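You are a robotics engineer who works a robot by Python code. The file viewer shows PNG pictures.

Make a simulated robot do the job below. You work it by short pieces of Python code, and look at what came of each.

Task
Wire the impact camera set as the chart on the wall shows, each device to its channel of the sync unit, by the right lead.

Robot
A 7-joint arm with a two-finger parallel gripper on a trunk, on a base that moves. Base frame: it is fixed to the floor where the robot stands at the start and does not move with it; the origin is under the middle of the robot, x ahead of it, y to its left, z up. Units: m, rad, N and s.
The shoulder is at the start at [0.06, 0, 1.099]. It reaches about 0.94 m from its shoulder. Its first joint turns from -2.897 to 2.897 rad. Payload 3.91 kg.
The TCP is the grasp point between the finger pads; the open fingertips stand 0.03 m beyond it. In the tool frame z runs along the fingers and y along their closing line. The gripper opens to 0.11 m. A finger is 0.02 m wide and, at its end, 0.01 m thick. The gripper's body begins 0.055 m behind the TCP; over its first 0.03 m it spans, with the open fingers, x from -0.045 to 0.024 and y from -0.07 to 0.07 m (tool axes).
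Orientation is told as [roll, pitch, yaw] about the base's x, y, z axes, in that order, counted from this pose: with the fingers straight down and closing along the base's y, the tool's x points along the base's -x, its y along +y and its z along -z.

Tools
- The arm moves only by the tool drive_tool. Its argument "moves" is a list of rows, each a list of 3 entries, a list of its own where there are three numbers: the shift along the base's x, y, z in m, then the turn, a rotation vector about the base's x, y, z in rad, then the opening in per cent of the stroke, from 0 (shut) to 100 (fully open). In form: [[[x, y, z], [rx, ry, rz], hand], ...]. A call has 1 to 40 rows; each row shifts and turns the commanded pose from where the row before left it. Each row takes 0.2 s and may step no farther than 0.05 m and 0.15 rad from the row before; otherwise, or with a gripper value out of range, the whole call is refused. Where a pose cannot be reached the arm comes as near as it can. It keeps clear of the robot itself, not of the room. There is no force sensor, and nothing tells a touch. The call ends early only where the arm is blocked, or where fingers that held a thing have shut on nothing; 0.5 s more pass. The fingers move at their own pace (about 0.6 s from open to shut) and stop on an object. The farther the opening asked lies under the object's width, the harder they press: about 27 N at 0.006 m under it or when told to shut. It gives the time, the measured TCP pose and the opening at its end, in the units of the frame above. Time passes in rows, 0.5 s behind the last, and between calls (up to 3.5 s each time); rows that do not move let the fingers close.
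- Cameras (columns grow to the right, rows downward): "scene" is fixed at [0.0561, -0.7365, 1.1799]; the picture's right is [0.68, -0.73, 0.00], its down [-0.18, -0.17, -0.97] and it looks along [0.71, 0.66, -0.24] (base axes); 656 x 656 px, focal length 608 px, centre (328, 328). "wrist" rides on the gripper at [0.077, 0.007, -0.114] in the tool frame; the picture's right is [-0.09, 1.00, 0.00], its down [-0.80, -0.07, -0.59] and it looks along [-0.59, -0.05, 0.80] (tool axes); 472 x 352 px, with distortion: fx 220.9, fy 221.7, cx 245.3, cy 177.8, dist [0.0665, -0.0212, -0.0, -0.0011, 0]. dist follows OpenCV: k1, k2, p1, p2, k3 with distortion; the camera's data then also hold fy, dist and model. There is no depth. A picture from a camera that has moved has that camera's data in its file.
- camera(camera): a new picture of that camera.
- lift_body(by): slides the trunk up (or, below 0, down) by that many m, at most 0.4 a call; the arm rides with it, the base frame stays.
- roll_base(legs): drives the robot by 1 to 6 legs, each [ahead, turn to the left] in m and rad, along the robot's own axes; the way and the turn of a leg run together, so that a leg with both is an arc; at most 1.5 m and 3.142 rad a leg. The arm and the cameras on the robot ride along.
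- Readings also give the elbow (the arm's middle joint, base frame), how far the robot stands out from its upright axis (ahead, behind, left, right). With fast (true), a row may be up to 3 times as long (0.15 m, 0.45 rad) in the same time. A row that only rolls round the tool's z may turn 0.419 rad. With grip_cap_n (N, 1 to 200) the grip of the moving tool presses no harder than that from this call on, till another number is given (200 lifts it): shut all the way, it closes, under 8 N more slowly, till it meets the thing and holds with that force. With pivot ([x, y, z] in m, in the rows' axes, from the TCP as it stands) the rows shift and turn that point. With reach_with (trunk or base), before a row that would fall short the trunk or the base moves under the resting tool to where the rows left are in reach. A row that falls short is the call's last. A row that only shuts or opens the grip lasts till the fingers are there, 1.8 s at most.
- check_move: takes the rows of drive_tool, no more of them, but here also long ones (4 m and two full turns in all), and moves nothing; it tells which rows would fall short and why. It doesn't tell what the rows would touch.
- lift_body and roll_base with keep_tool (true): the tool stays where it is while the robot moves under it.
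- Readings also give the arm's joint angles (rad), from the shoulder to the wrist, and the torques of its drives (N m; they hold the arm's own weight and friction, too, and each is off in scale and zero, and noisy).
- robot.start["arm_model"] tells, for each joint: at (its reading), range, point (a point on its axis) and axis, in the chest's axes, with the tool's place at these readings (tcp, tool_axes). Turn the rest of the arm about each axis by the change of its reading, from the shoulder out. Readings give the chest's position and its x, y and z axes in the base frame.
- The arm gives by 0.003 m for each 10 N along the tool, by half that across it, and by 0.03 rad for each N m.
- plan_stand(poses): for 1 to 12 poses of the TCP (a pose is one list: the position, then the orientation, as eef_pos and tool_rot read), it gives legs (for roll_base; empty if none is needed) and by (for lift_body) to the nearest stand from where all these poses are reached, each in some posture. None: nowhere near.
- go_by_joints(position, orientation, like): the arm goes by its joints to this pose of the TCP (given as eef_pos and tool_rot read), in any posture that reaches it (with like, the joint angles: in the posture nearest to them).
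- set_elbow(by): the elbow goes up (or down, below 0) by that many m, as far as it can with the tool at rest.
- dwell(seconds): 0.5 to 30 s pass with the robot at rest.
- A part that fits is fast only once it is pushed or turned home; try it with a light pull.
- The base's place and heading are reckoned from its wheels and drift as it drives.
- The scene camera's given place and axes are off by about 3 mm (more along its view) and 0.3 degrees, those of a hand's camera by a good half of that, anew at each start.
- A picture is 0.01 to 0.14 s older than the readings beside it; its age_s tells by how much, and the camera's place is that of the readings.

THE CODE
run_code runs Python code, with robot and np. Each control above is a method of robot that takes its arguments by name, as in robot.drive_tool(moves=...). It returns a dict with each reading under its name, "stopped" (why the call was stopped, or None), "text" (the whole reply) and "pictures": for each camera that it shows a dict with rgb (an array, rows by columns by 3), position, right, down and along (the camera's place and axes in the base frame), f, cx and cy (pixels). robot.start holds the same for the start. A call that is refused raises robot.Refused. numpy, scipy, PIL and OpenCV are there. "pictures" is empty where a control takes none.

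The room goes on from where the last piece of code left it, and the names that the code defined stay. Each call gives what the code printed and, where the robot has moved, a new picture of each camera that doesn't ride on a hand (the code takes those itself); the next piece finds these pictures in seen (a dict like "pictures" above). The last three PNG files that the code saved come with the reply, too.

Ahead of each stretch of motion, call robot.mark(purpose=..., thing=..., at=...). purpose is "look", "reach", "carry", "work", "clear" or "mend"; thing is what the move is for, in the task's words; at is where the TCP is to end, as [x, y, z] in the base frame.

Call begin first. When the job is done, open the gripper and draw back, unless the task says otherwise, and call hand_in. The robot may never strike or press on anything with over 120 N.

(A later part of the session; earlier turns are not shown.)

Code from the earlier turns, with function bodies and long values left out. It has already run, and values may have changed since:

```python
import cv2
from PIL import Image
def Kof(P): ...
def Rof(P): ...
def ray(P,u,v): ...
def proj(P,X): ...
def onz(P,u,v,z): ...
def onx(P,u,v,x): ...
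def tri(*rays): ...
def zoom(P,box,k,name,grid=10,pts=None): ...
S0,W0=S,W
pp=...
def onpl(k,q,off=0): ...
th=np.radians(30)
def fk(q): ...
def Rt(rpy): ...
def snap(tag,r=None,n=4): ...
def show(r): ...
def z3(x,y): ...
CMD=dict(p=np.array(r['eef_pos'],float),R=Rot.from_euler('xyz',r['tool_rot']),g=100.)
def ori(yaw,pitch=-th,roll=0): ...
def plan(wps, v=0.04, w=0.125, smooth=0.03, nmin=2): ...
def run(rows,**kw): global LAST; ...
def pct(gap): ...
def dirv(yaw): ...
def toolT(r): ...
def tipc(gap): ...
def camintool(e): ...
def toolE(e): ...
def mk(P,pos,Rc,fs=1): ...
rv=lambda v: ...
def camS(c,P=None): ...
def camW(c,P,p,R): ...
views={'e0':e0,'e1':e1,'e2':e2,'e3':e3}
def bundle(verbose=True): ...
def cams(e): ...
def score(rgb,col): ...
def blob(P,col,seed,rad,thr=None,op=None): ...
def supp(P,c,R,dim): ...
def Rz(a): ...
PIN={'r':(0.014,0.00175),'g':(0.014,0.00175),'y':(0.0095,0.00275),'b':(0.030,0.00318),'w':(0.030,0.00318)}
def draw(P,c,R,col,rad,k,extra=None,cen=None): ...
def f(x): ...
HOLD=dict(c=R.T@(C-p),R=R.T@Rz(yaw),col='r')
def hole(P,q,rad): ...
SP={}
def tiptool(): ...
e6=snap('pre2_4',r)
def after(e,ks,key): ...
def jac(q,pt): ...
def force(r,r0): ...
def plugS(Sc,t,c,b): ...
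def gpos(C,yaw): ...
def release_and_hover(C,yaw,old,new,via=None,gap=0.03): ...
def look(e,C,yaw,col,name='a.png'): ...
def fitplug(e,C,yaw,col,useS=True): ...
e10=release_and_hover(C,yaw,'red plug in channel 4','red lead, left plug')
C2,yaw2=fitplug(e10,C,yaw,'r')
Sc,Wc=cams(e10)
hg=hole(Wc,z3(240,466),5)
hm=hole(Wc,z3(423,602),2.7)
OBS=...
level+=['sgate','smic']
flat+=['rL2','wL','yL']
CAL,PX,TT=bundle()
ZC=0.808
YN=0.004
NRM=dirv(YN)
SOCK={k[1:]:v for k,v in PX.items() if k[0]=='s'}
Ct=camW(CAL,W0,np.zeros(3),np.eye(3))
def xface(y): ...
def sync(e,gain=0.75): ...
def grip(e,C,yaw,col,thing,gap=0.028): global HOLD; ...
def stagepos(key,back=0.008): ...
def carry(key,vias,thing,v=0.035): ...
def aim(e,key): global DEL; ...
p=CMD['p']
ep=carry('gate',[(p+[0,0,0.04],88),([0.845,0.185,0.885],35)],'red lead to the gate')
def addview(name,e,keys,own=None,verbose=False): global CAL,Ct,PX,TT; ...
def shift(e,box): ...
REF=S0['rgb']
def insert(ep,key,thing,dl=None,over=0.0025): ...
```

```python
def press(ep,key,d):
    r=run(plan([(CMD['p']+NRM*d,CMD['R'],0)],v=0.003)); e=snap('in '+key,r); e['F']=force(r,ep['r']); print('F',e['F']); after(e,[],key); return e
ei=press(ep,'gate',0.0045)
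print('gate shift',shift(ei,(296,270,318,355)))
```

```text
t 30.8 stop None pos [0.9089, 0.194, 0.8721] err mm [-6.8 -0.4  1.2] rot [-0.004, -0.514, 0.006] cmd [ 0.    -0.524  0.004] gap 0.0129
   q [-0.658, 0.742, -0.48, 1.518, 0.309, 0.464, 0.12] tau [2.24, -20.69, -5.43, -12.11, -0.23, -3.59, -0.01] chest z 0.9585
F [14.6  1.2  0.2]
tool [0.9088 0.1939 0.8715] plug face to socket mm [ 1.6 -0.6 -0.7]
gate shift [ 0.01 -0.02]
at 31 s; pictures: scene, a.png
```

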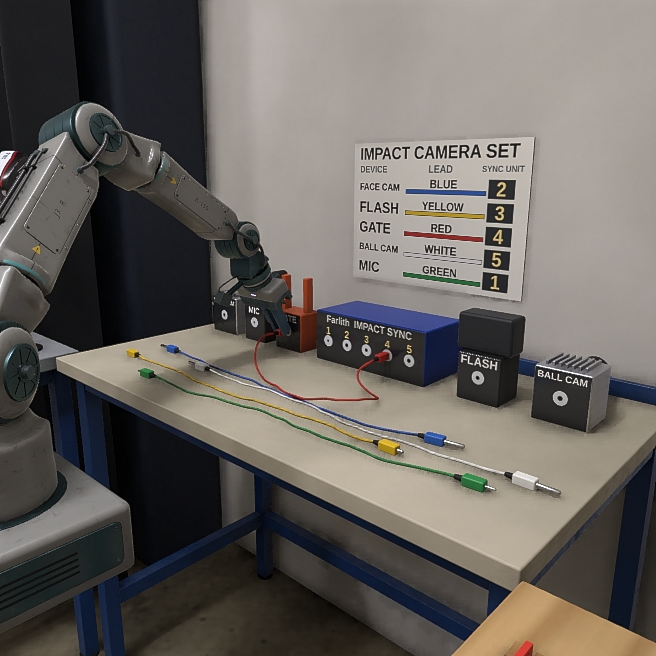

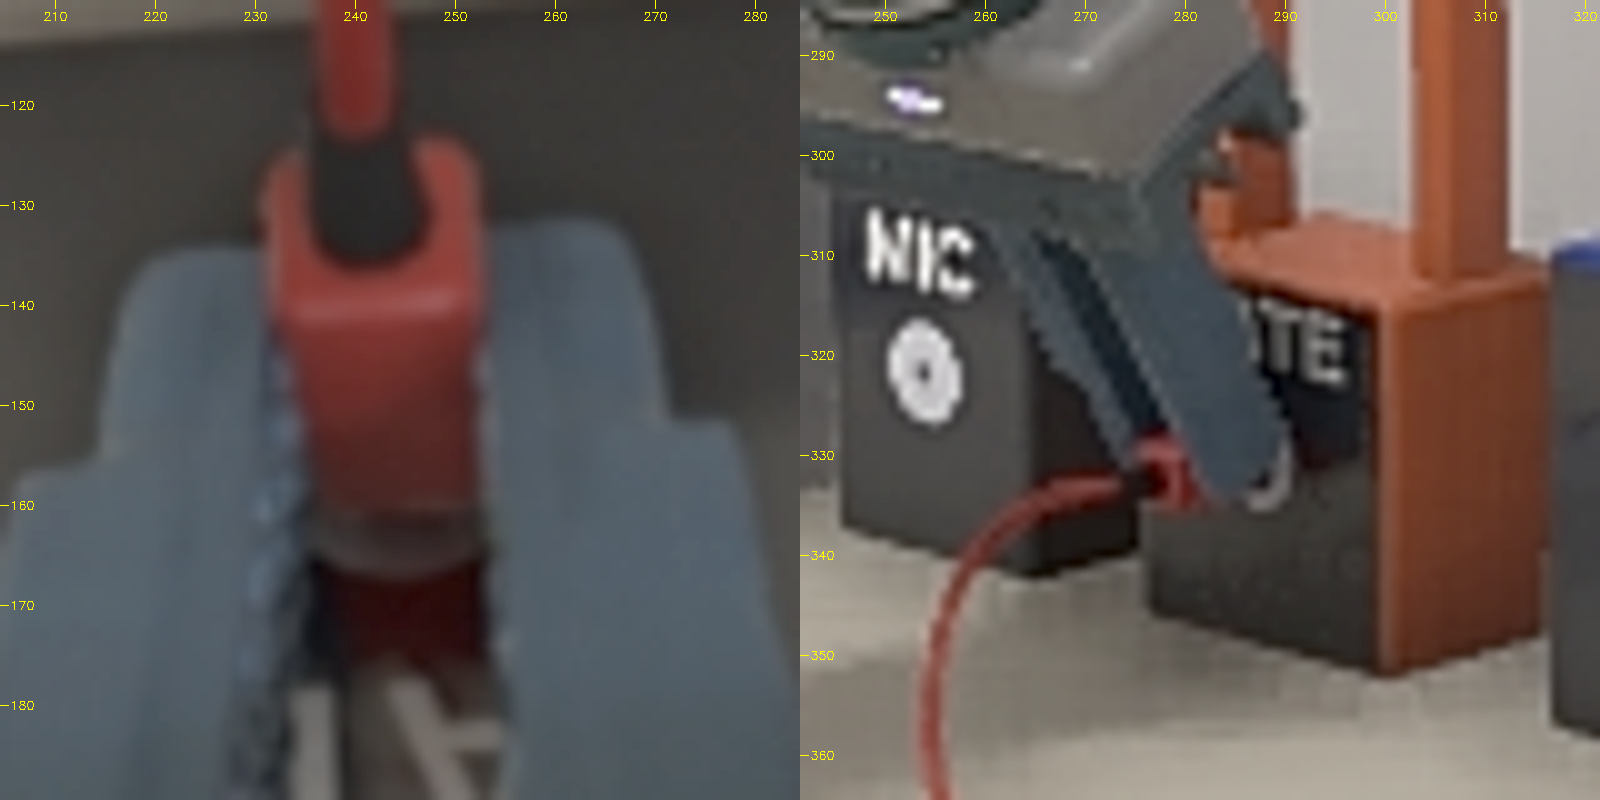

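```python
def pull(ep,ei,key,d,thing):
    robot.mark(purpose='work',thing='light pull on '+thing,at=toolE(ei)[0].tolist())
    r=run(plan([(CMD['p']-NRM*d,CMD['R'],0)],v=0.005)); e=snap('pull '+key,r); e['F']=force(r,ep['r']); print('F',e['F'],'moved mm',((toolE(e)[0]-toolE(ei)[0])*1e3).round(1)); after(e,[],key); return e
eq=pull(ep,ei,'gate',0.0093,'red plug in the gate')
zoom(eq['S'],(360,415,600,510),7,'b.png')
```

```text
t 31.7 stop None pos [0.9083, 0.1935, 0.8711] err mm [ 1.9 -0.8  0.2] rot [-0.003, -0.533, 0.005] cmd [ 0.    -0.524  0.004] gap 0.0129
   q [-0.67, 0.73, -0.483, 1.546, 0.307, 0.429, 0.122] tau [0.32, -19.79, -2.36, -4.92, 0.02, 0.57, -0.03] chest z 0.9588
F [-5.8 -0.7  0.3] moved mm [-0.3 -0.4  0.1]
tool [0.9085 0.1936 0.8715] plug face to socket mm [ 1.4 -0.2 -1.3]
at 32 s; pictures: scene, a.png, b.png
```

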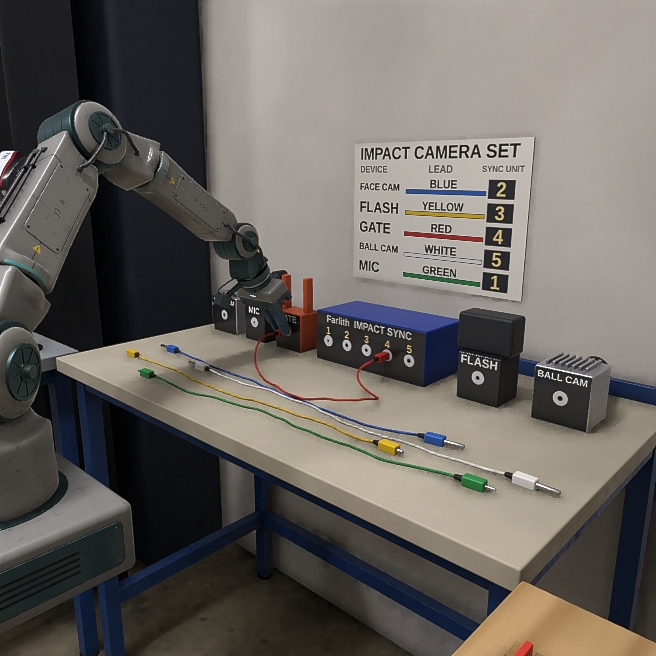

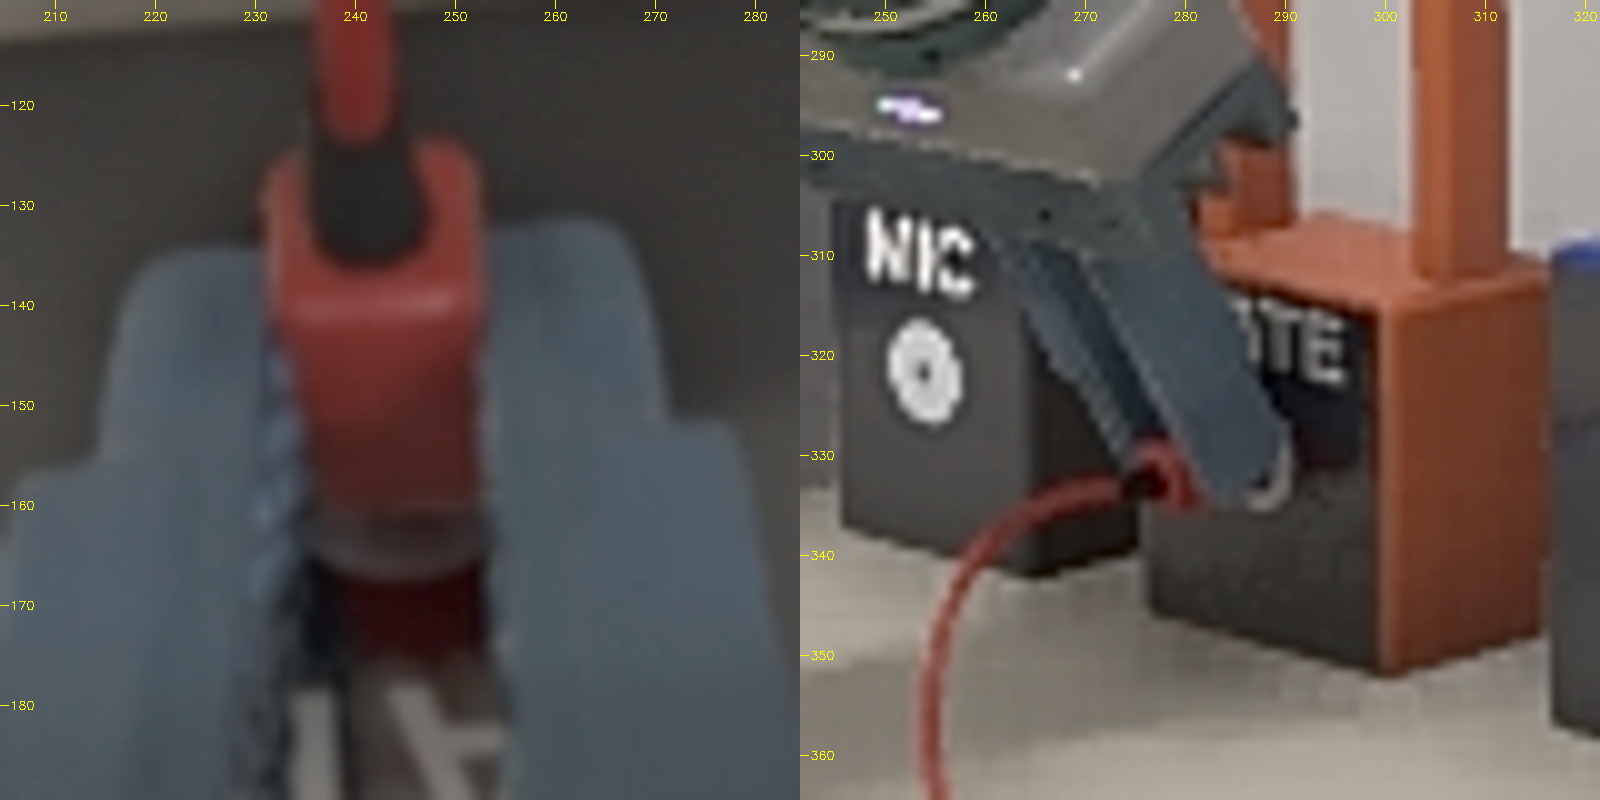

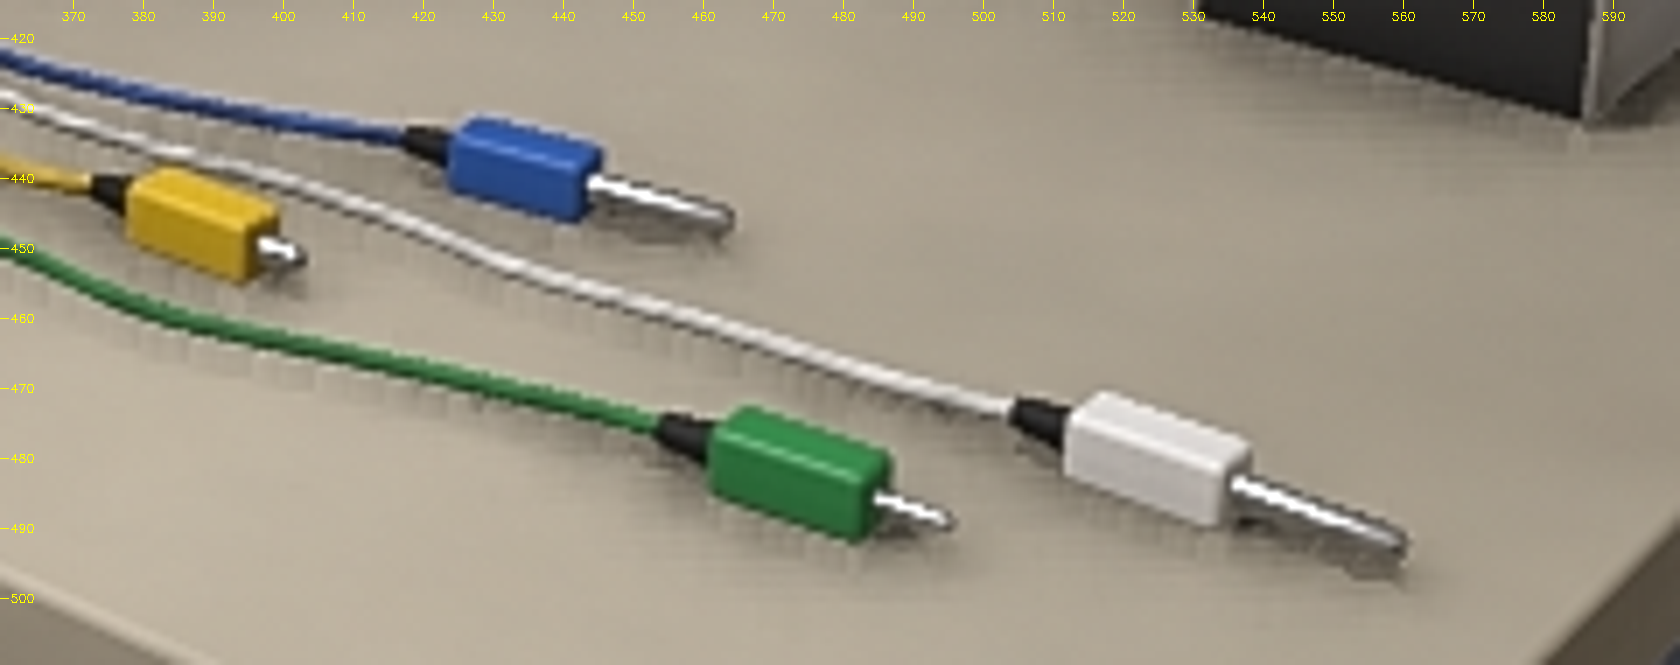

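```python
Sc=camS(CAL)
C,yaw=plugS(Sc,(464.5,446),(434.5,438.8),(417.5,434.3))
eh=release_and_hover(C,yaw,'red plug in the gate','blue lead, right plug')
C2,yaw2=fitplug(eh,C,yaw,'b'); zoom(eh['W'],(0,0,472,240),3,'b.png',20)
```

```text
plug [ 0.754  -0.3048  0.808 ] -80.1
t 32.3 stop None pos [0.9053, 0.1939, 0.8705] err mm [-2.6 -0.4 -0.4] rot [-0.002, -0.524, 0.007] cmd [ 0.    -0.524  0.004] gap 0.0299
   q [-0.665, 0.73, -0.478, 1.543, 0.309, 0.442, 0.119] tau [0.65, -20.47, -3.32, -7.27, -0.07, -0.45, 0.0] chest z 0.9588
16 every row is in reach
t 36.0 stop None pos [0.7489, -0.2817, 0.8734] err mm [-0.9 -1.1 -1.1] rot [0.001, -0.521, -1.393] cmd [-0.    -0.524 -1.397] gap 0.0299
   q [-0.358, 0.789, -1.038, 1.827, 0.45, 0.553, 0.632] tau [0.04, -17.41, -6.74, -5.05, -0.33, -0.49, -0.04] chest z 0.9602
fit [ 0.7549 -0.3021  0.808 ] -81.7 bias -0.5751111015460681 rms 0.23326145789824718 vs scene [0.0009 0.0026 0.    ]
tri (array([ 0.7553, -0.3037,  0.807 ]), [np.float64(0.00033133138134785144), np.float64(0.0003313313813481806)])
at 36 s; pictures: scene, a.png, b.png
```

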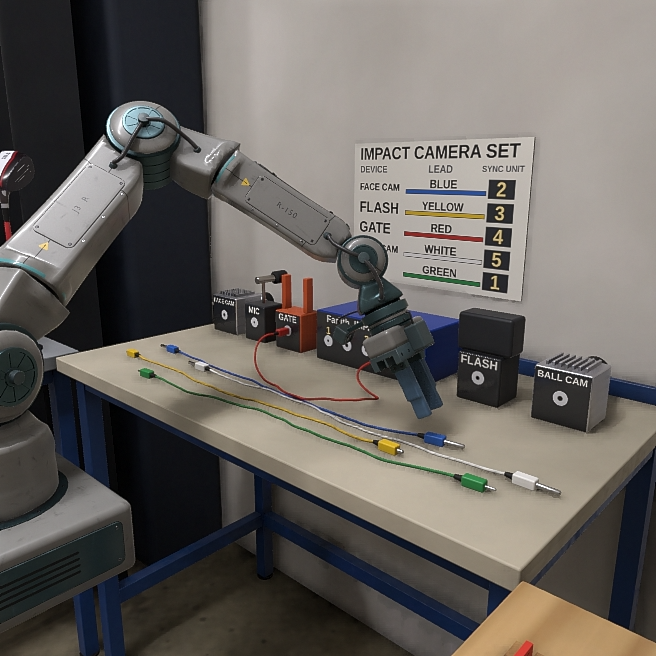

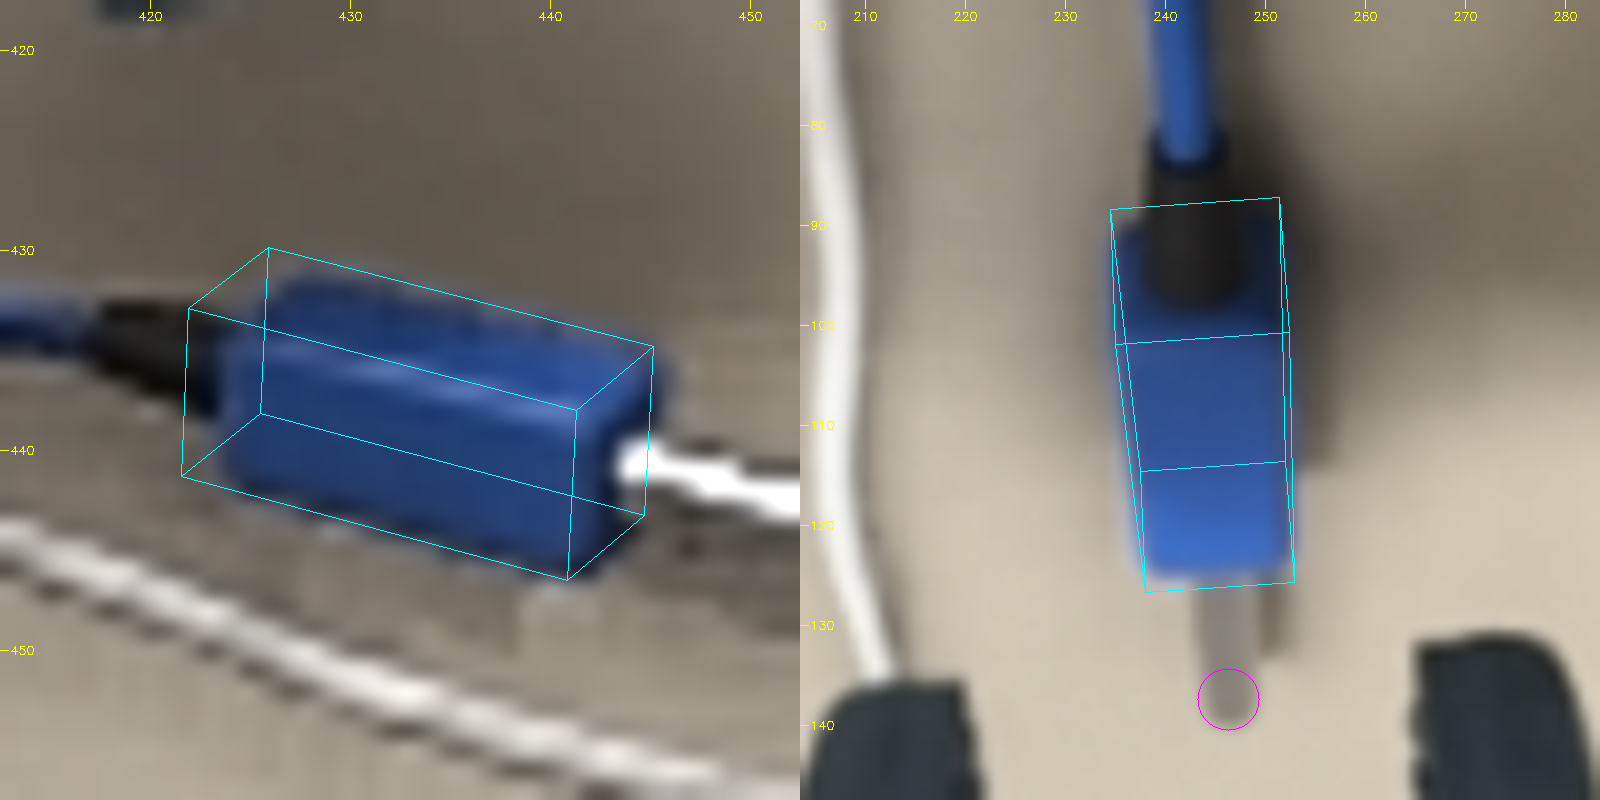

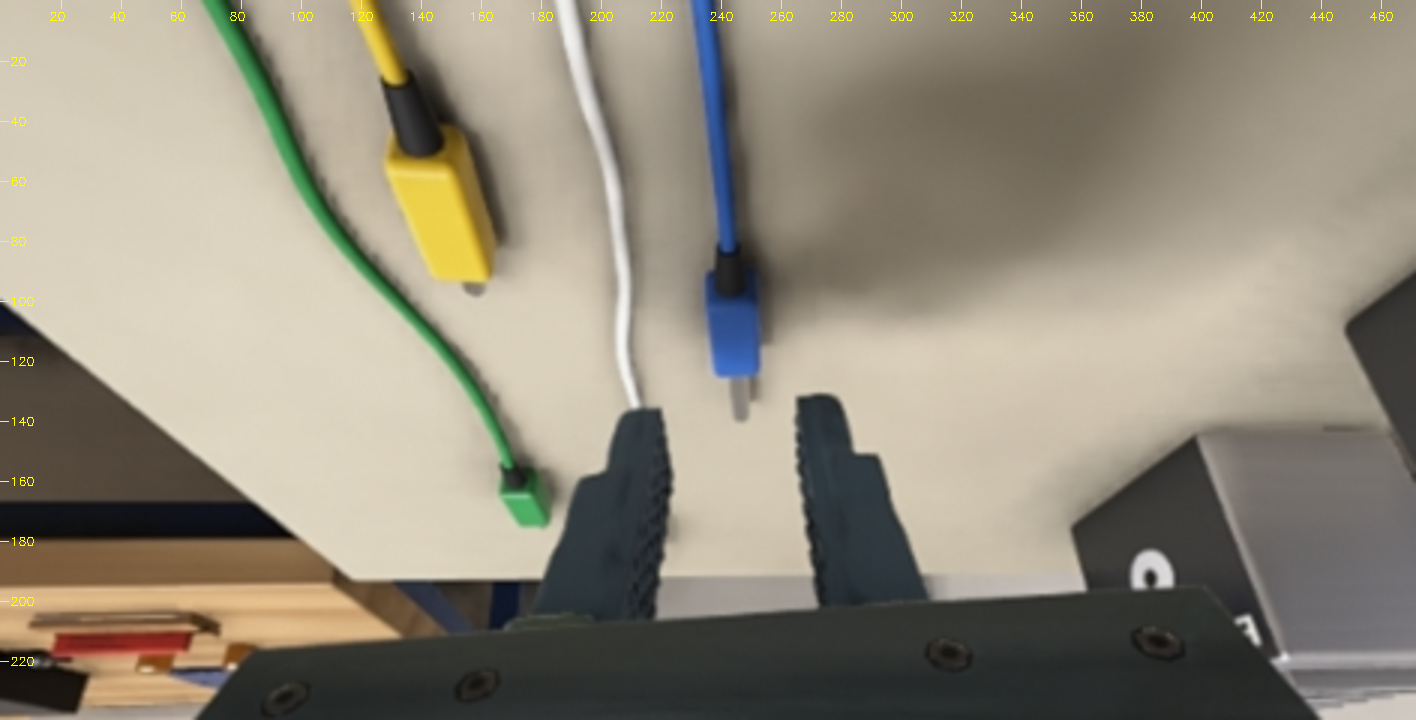

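```python
eg=grip(eh,np.array([0.7552,-0.3033,ZC]),np.radians(-81.5),'b','blue lead, right plug',gap=0.025)
p=CMD['p']
ep=carry('2',[(p+[0,0.01,0.055],-78),([0.79,-0.12,0.91],-40),([0.83,0.01,0.895],-5)],'blue lead to sync unit channel 2')
```

```text
t 37.7 stop None pos [0.7535, -0.2915, 0.8359] err mm [ 0.1 -0.6  1.4] rot [0.0, -0.523, -1.423] cmd [-0.    -0.524 -1.422] gap 0.0127
   q [-0.3, 0.859, -0.977, 1.815, 0.492, 0.503, 0.649] tau [0.43, -17.58, -6.58, -5.49, -0.22, -0.35, -0.01] chest z 0.9602
in tool [0.0033 0.0006 0.0295]
16 every row is in reach
t 41.5 stop None pos [0.8729, 0.0239, 0.8742] err mm [-0.2  0.6  2.1] rot [-0.002, -0.523, 0.006] cmd [-0.    -0.524  0.004] gap 0.0127
   q [-0.253, 0.546, -0.269, 1.81, 0.386, 0.293, -0.288] tau [0.08, -18.24, -1.81, -6.81, -0.07, -0.54, 0.05] chest z 0.9601
dist 0.0073 pred px [247.6189 171.04  ] hole px [248.6182 172.1979] axis px [247.9646 172.4061] tip px [247.1942 167.5124]
corr by picture [ 0.001  0.621 -0.166] by model [ 0.001  -0.255  -1.4266]
at 41 s; pictures: scene, g.png, a.png, b.png
```

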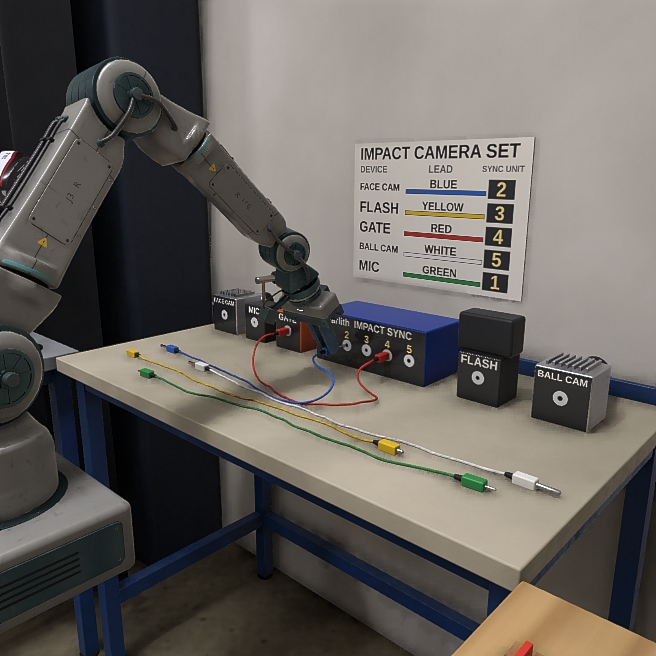

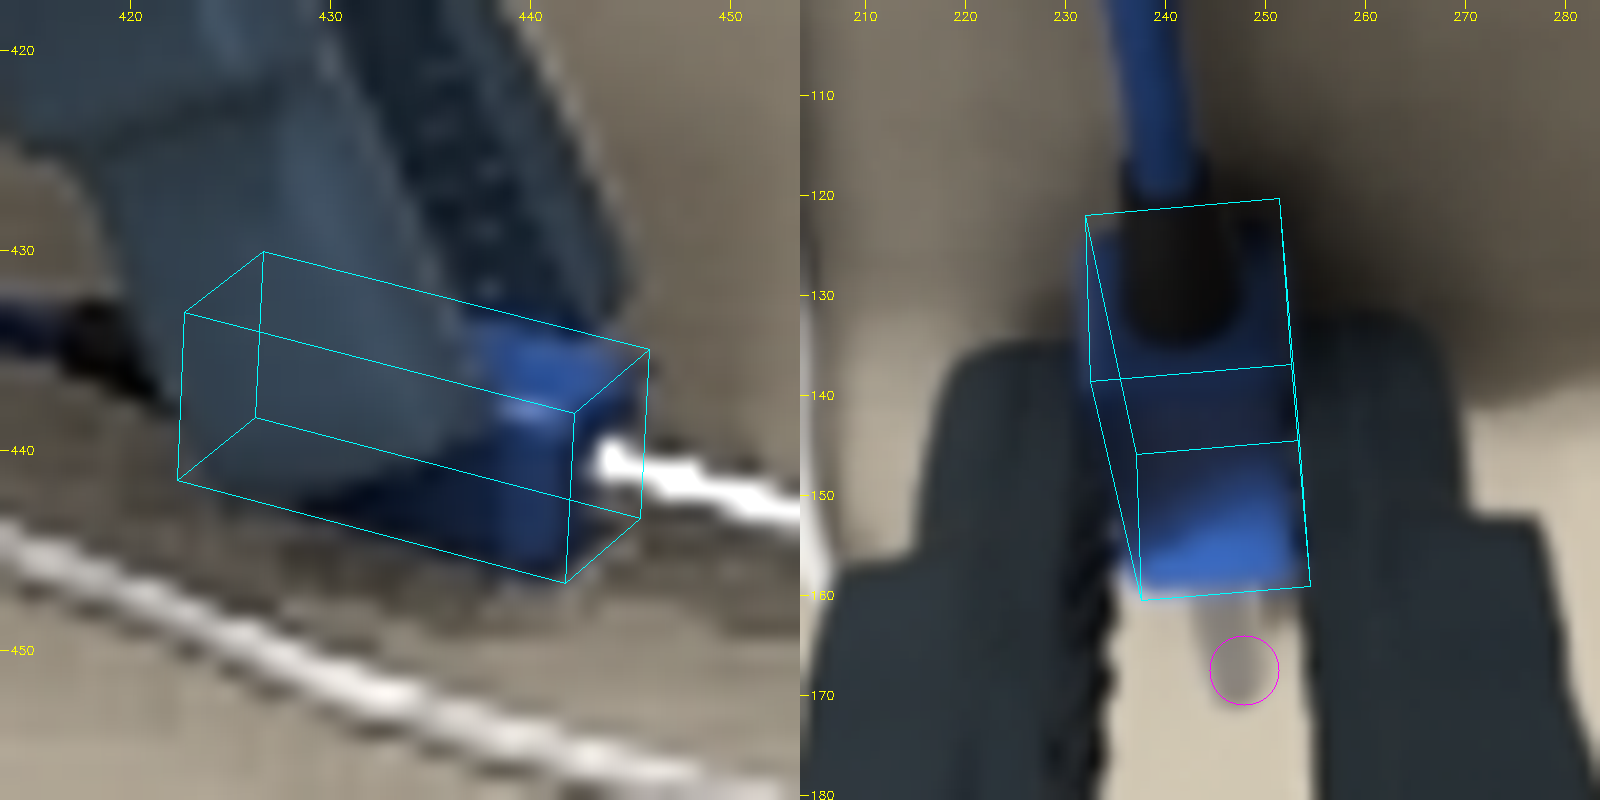

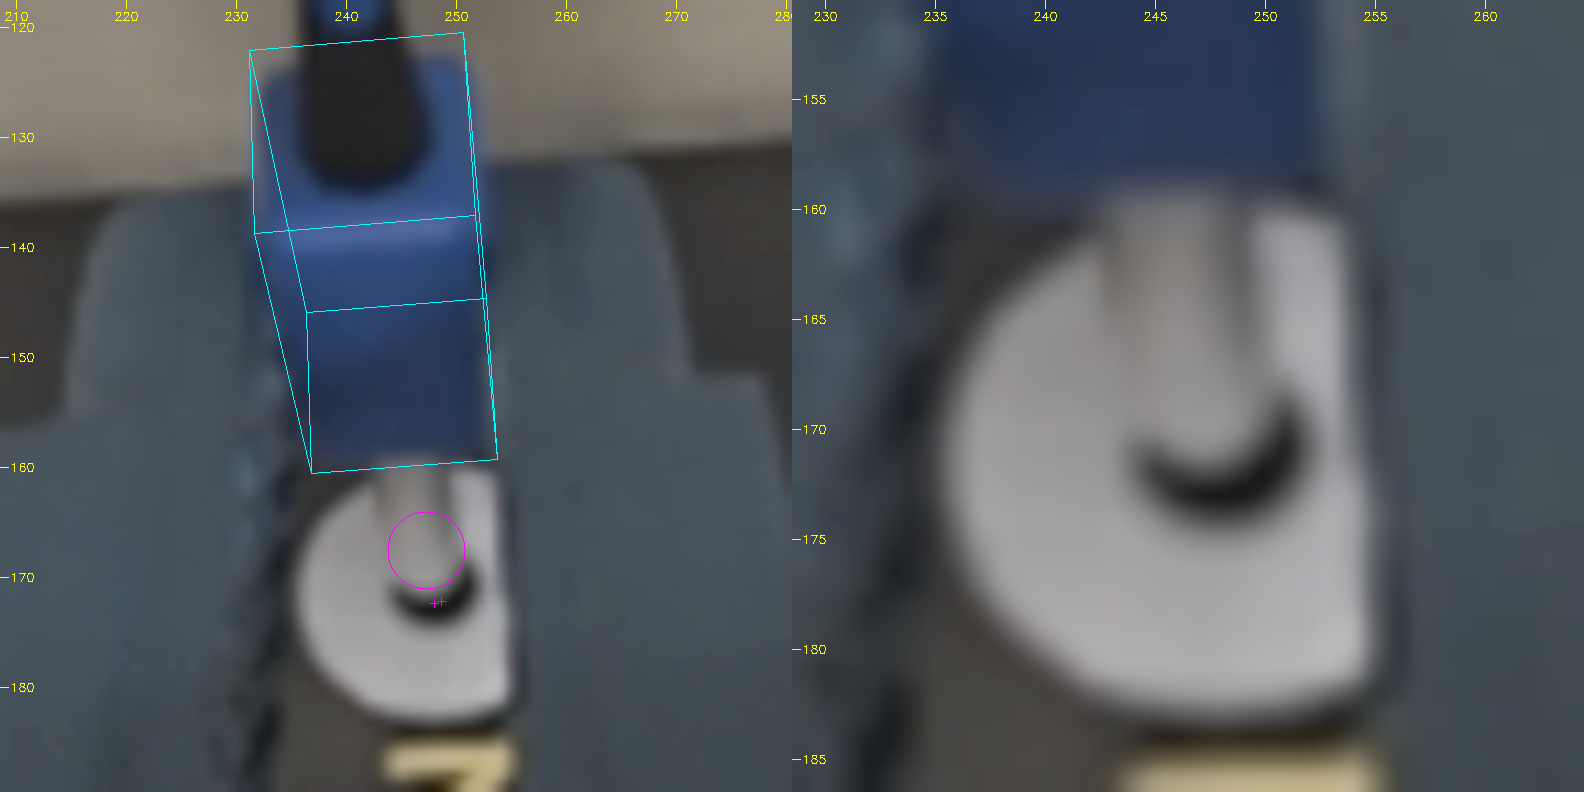

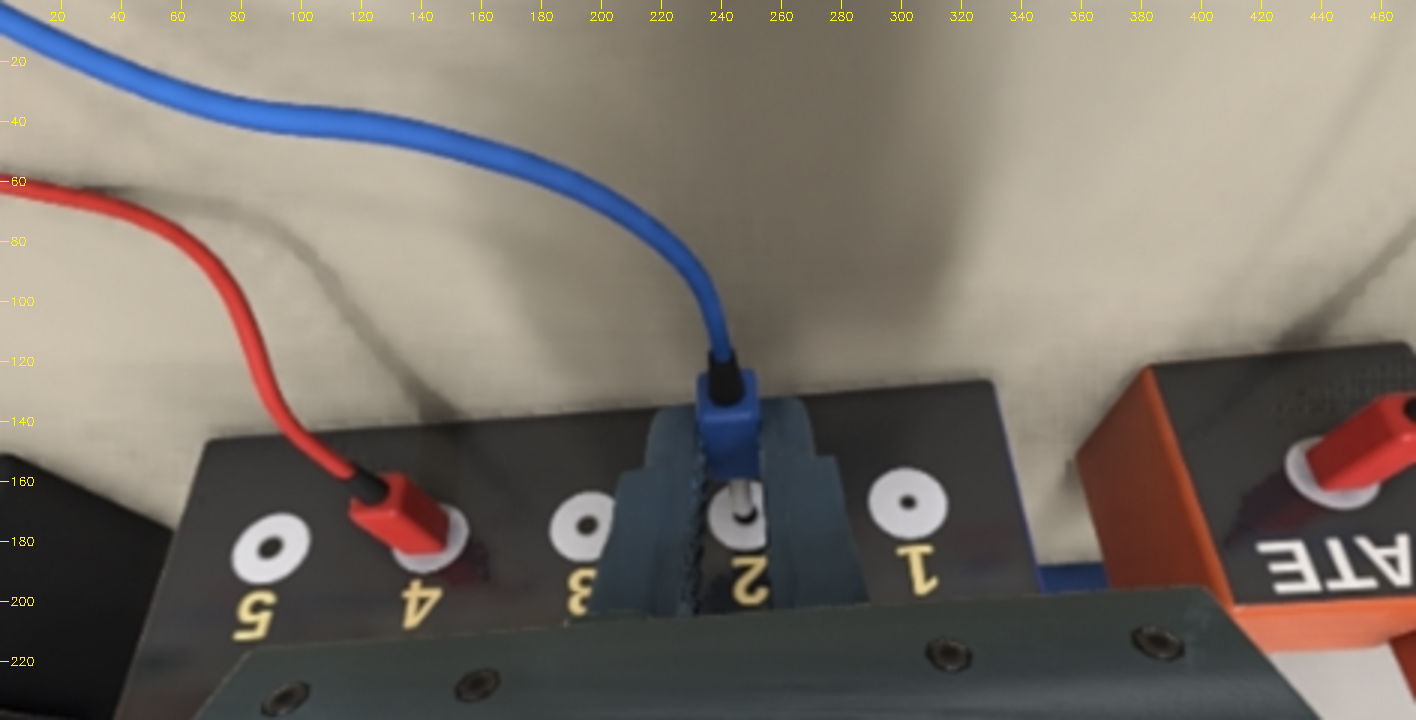

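```python
ei=insert(ep,'2','blue plug into sync unit channel 2',dl=[0,0,-0.0013],over=0.0055)
```

```text
t 44.3 stop None pos [0.9107, 0.0237, 0.8739] err mm [-5.1  0.2  3.1] rot [-0.003, -0.517, 0.004] cmd [-0.    -0.524  0.004] gap 0.0127
   q [-0.243, 0.634, -0.279, 1.655, 0.375, 0.375, -0.264] tau [0.54, -19.82, -2.45, -12.11, 0.13, -3.04, 0.05] chest z 0.9595
F [12.2 -0.2  0.8]
tool [0.91   0.0235 0.8734] plug face to socket mm [ 1.3  0.  -1. ]
at 44 s; pictures: scene, a.png, b.png
```

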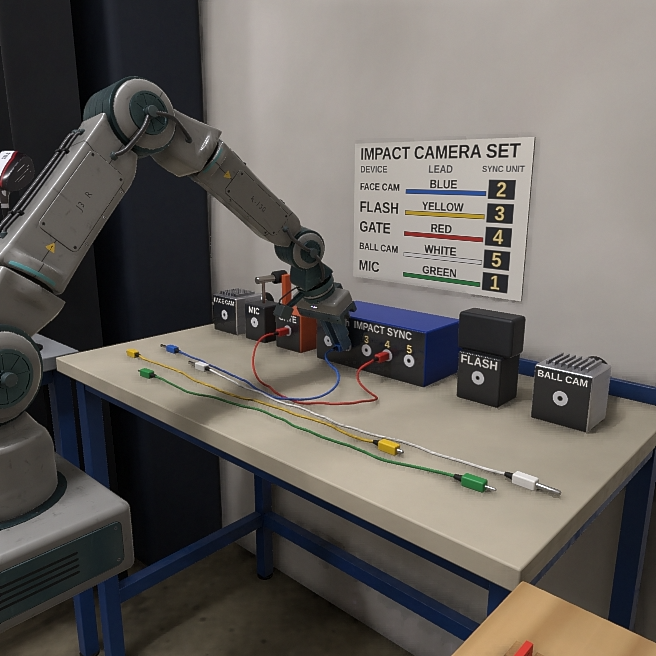

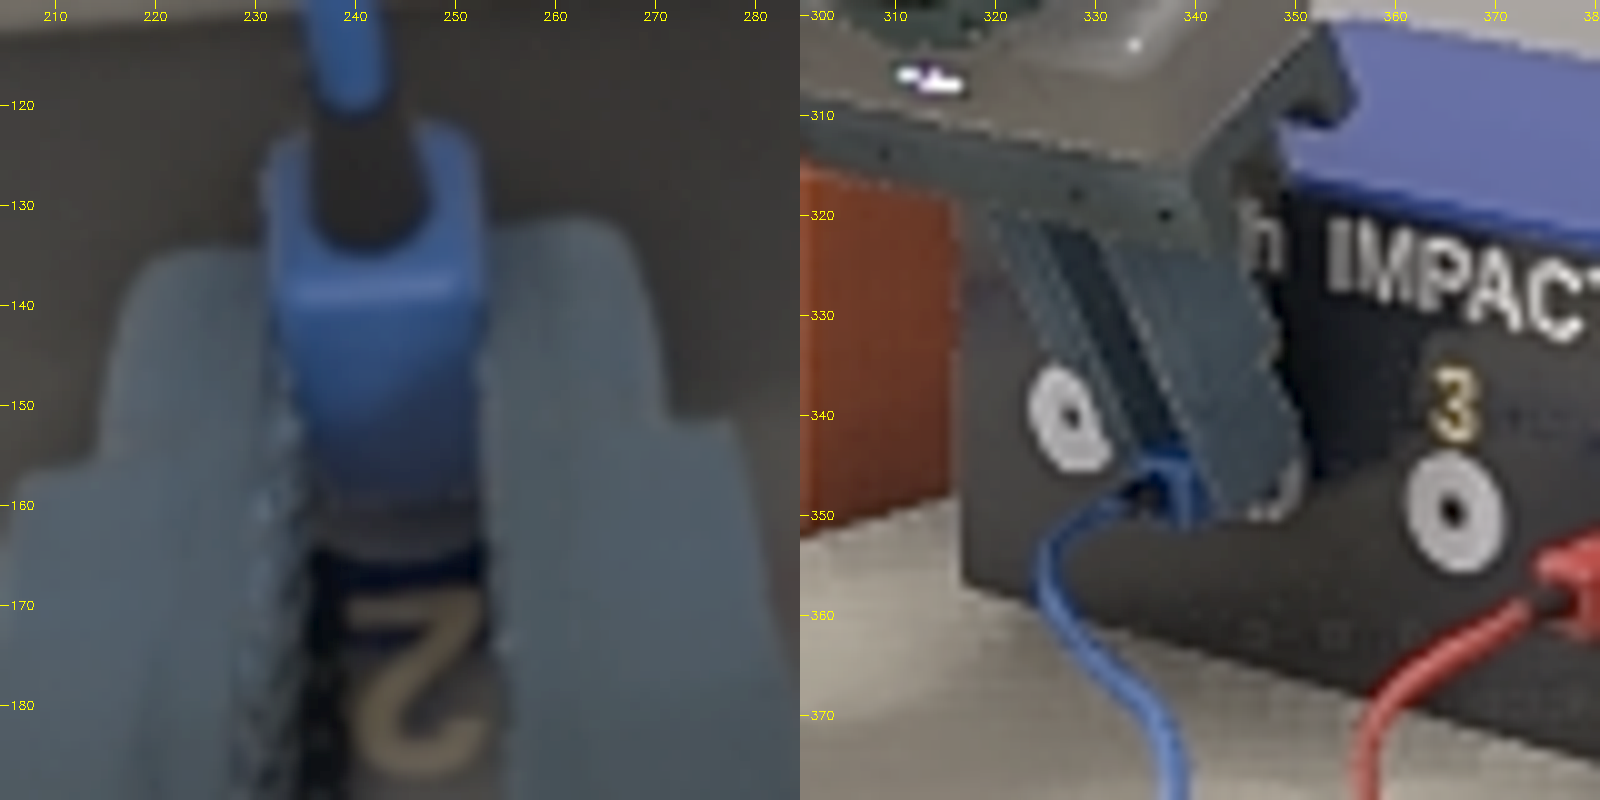

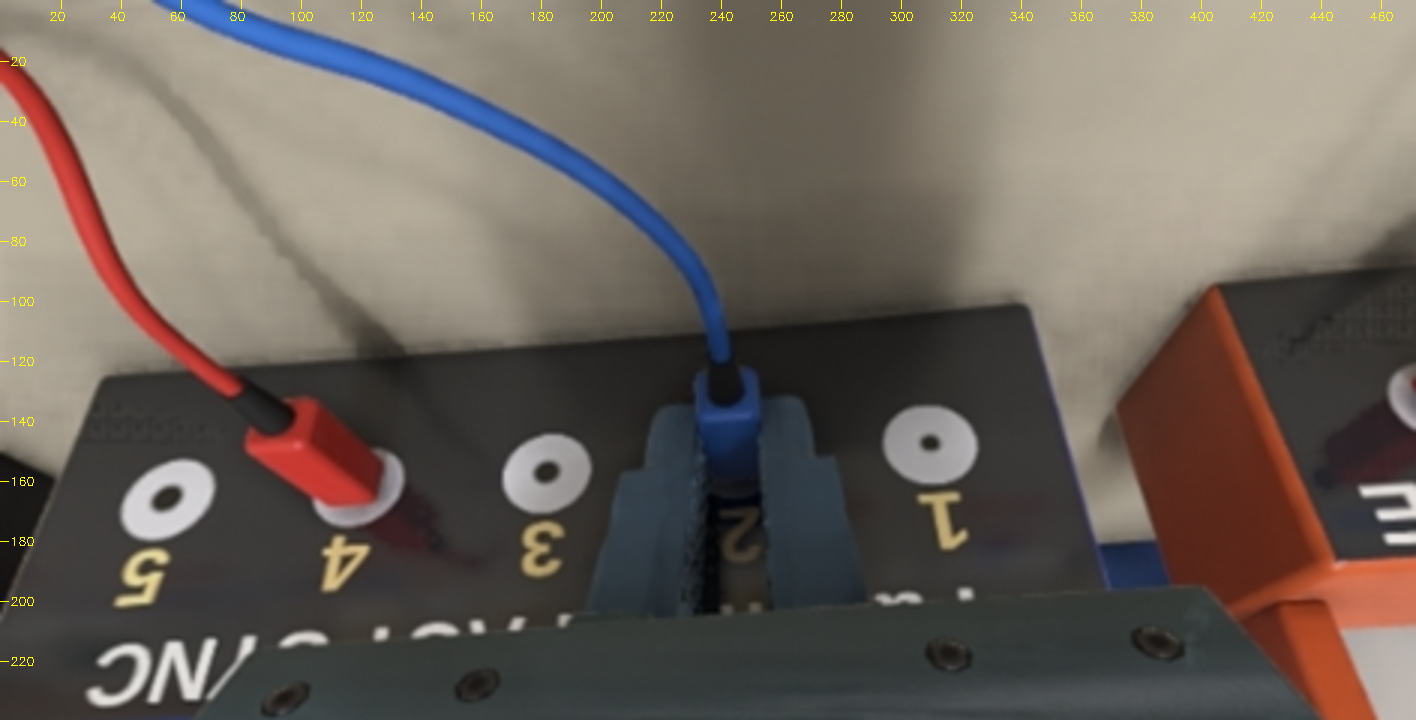

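```python
def pulld(ei): return (ei['F'][0]+4.5)*0.00044
def held(eq,ei): return eq['F'][0]<-2.5 and (toolE(ei)[0]-toolE(eq)[0])[0]<0.0013
eq=pull(ep,ei,'2',pulld(ei),'blue plug in channel 2')
if held(eq,ei):
    Sc=camS(CAL); zoom(eq['S'],(110,325,270,395),9,'c.png')
    C,yaw=plugS(Sc,*pp['bL'])
    eh=release_and_hover(C,yaw,'blue plug in channel 2','blue lead, left plug',gap=0.027)
    C2,yaw2=fitplug(eh,C,yaw,'b'); zoom(eh['W'],(0,0,472,240),3,'b.png',20)
```

```text
t 45.1 stop None pos [0.9105, 0.0237, 0.8736] err mm [2.  0.2 2.8] rot [-0.007, -0.525, 0.007] cmd [-0.    -0.524  0.004] gap 0.0127
   q [-0.243, 0.625, -0.276, 1.67, 0.377, 0.358, -0.265] tau [1.1, -20.14, -2.33, -6.55, 0.0, -0.31, -0.03] chest z 0.9588
F [-3.1 -1.   3. ] moved mm [-0.1 -0.2 -0.1]
tool [0.9099 0.0233 0.8733] plug face to socket mm [ 1.1  0.3 -1.1]
plug [0.7574 0.3621 0.808 ] 91.7
t 45.6 stop None pos [0.9101, 0.0234, 0.8725] err mm [ 0.1 -0.1  1.7] rot [-0.005, -0.525, 0.007] cmd [-0.    -0.524  0.004] gap 0.027
   q [-0.241, 0.625, -0.274, 1.67, 0.377, 0.356, -0.267] tau [-0.22, -20.03, -2.02, -6.7, -0.06, -0.57, 0.07] chest z 0.9588
17 every row is in reach
t 49.5 stop None pos [0.76, 0.337, 0.8767] err mm [ 1.9 -0.6  2.2] rot [-0.004, -0.529, 1.602] cmd [ 0.    -0.524  1.6  ] gap 0.027
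   q [-0.11, 0.667, 0.475, 1.642, 0.305, 0.679, -1.361] tau [-0.68, -19.18, 2.78, -6.67, 0.23, -0.15, 0.0] chest z 0.9596
fit [0.7581 0.3647 0.808 ] 90.2 bias -0.45381307333150955 rms 0.2820431543640461 vs scene [0.0006 0.0026 0.    ]
tri (array([0.7584, 0.3643, 0.8077]), [np.float64(0.0005502097573833334), np.float64(0.0005502097573831092)])
at 49 s; pictures: scene, c.png, a.png, b.png
```

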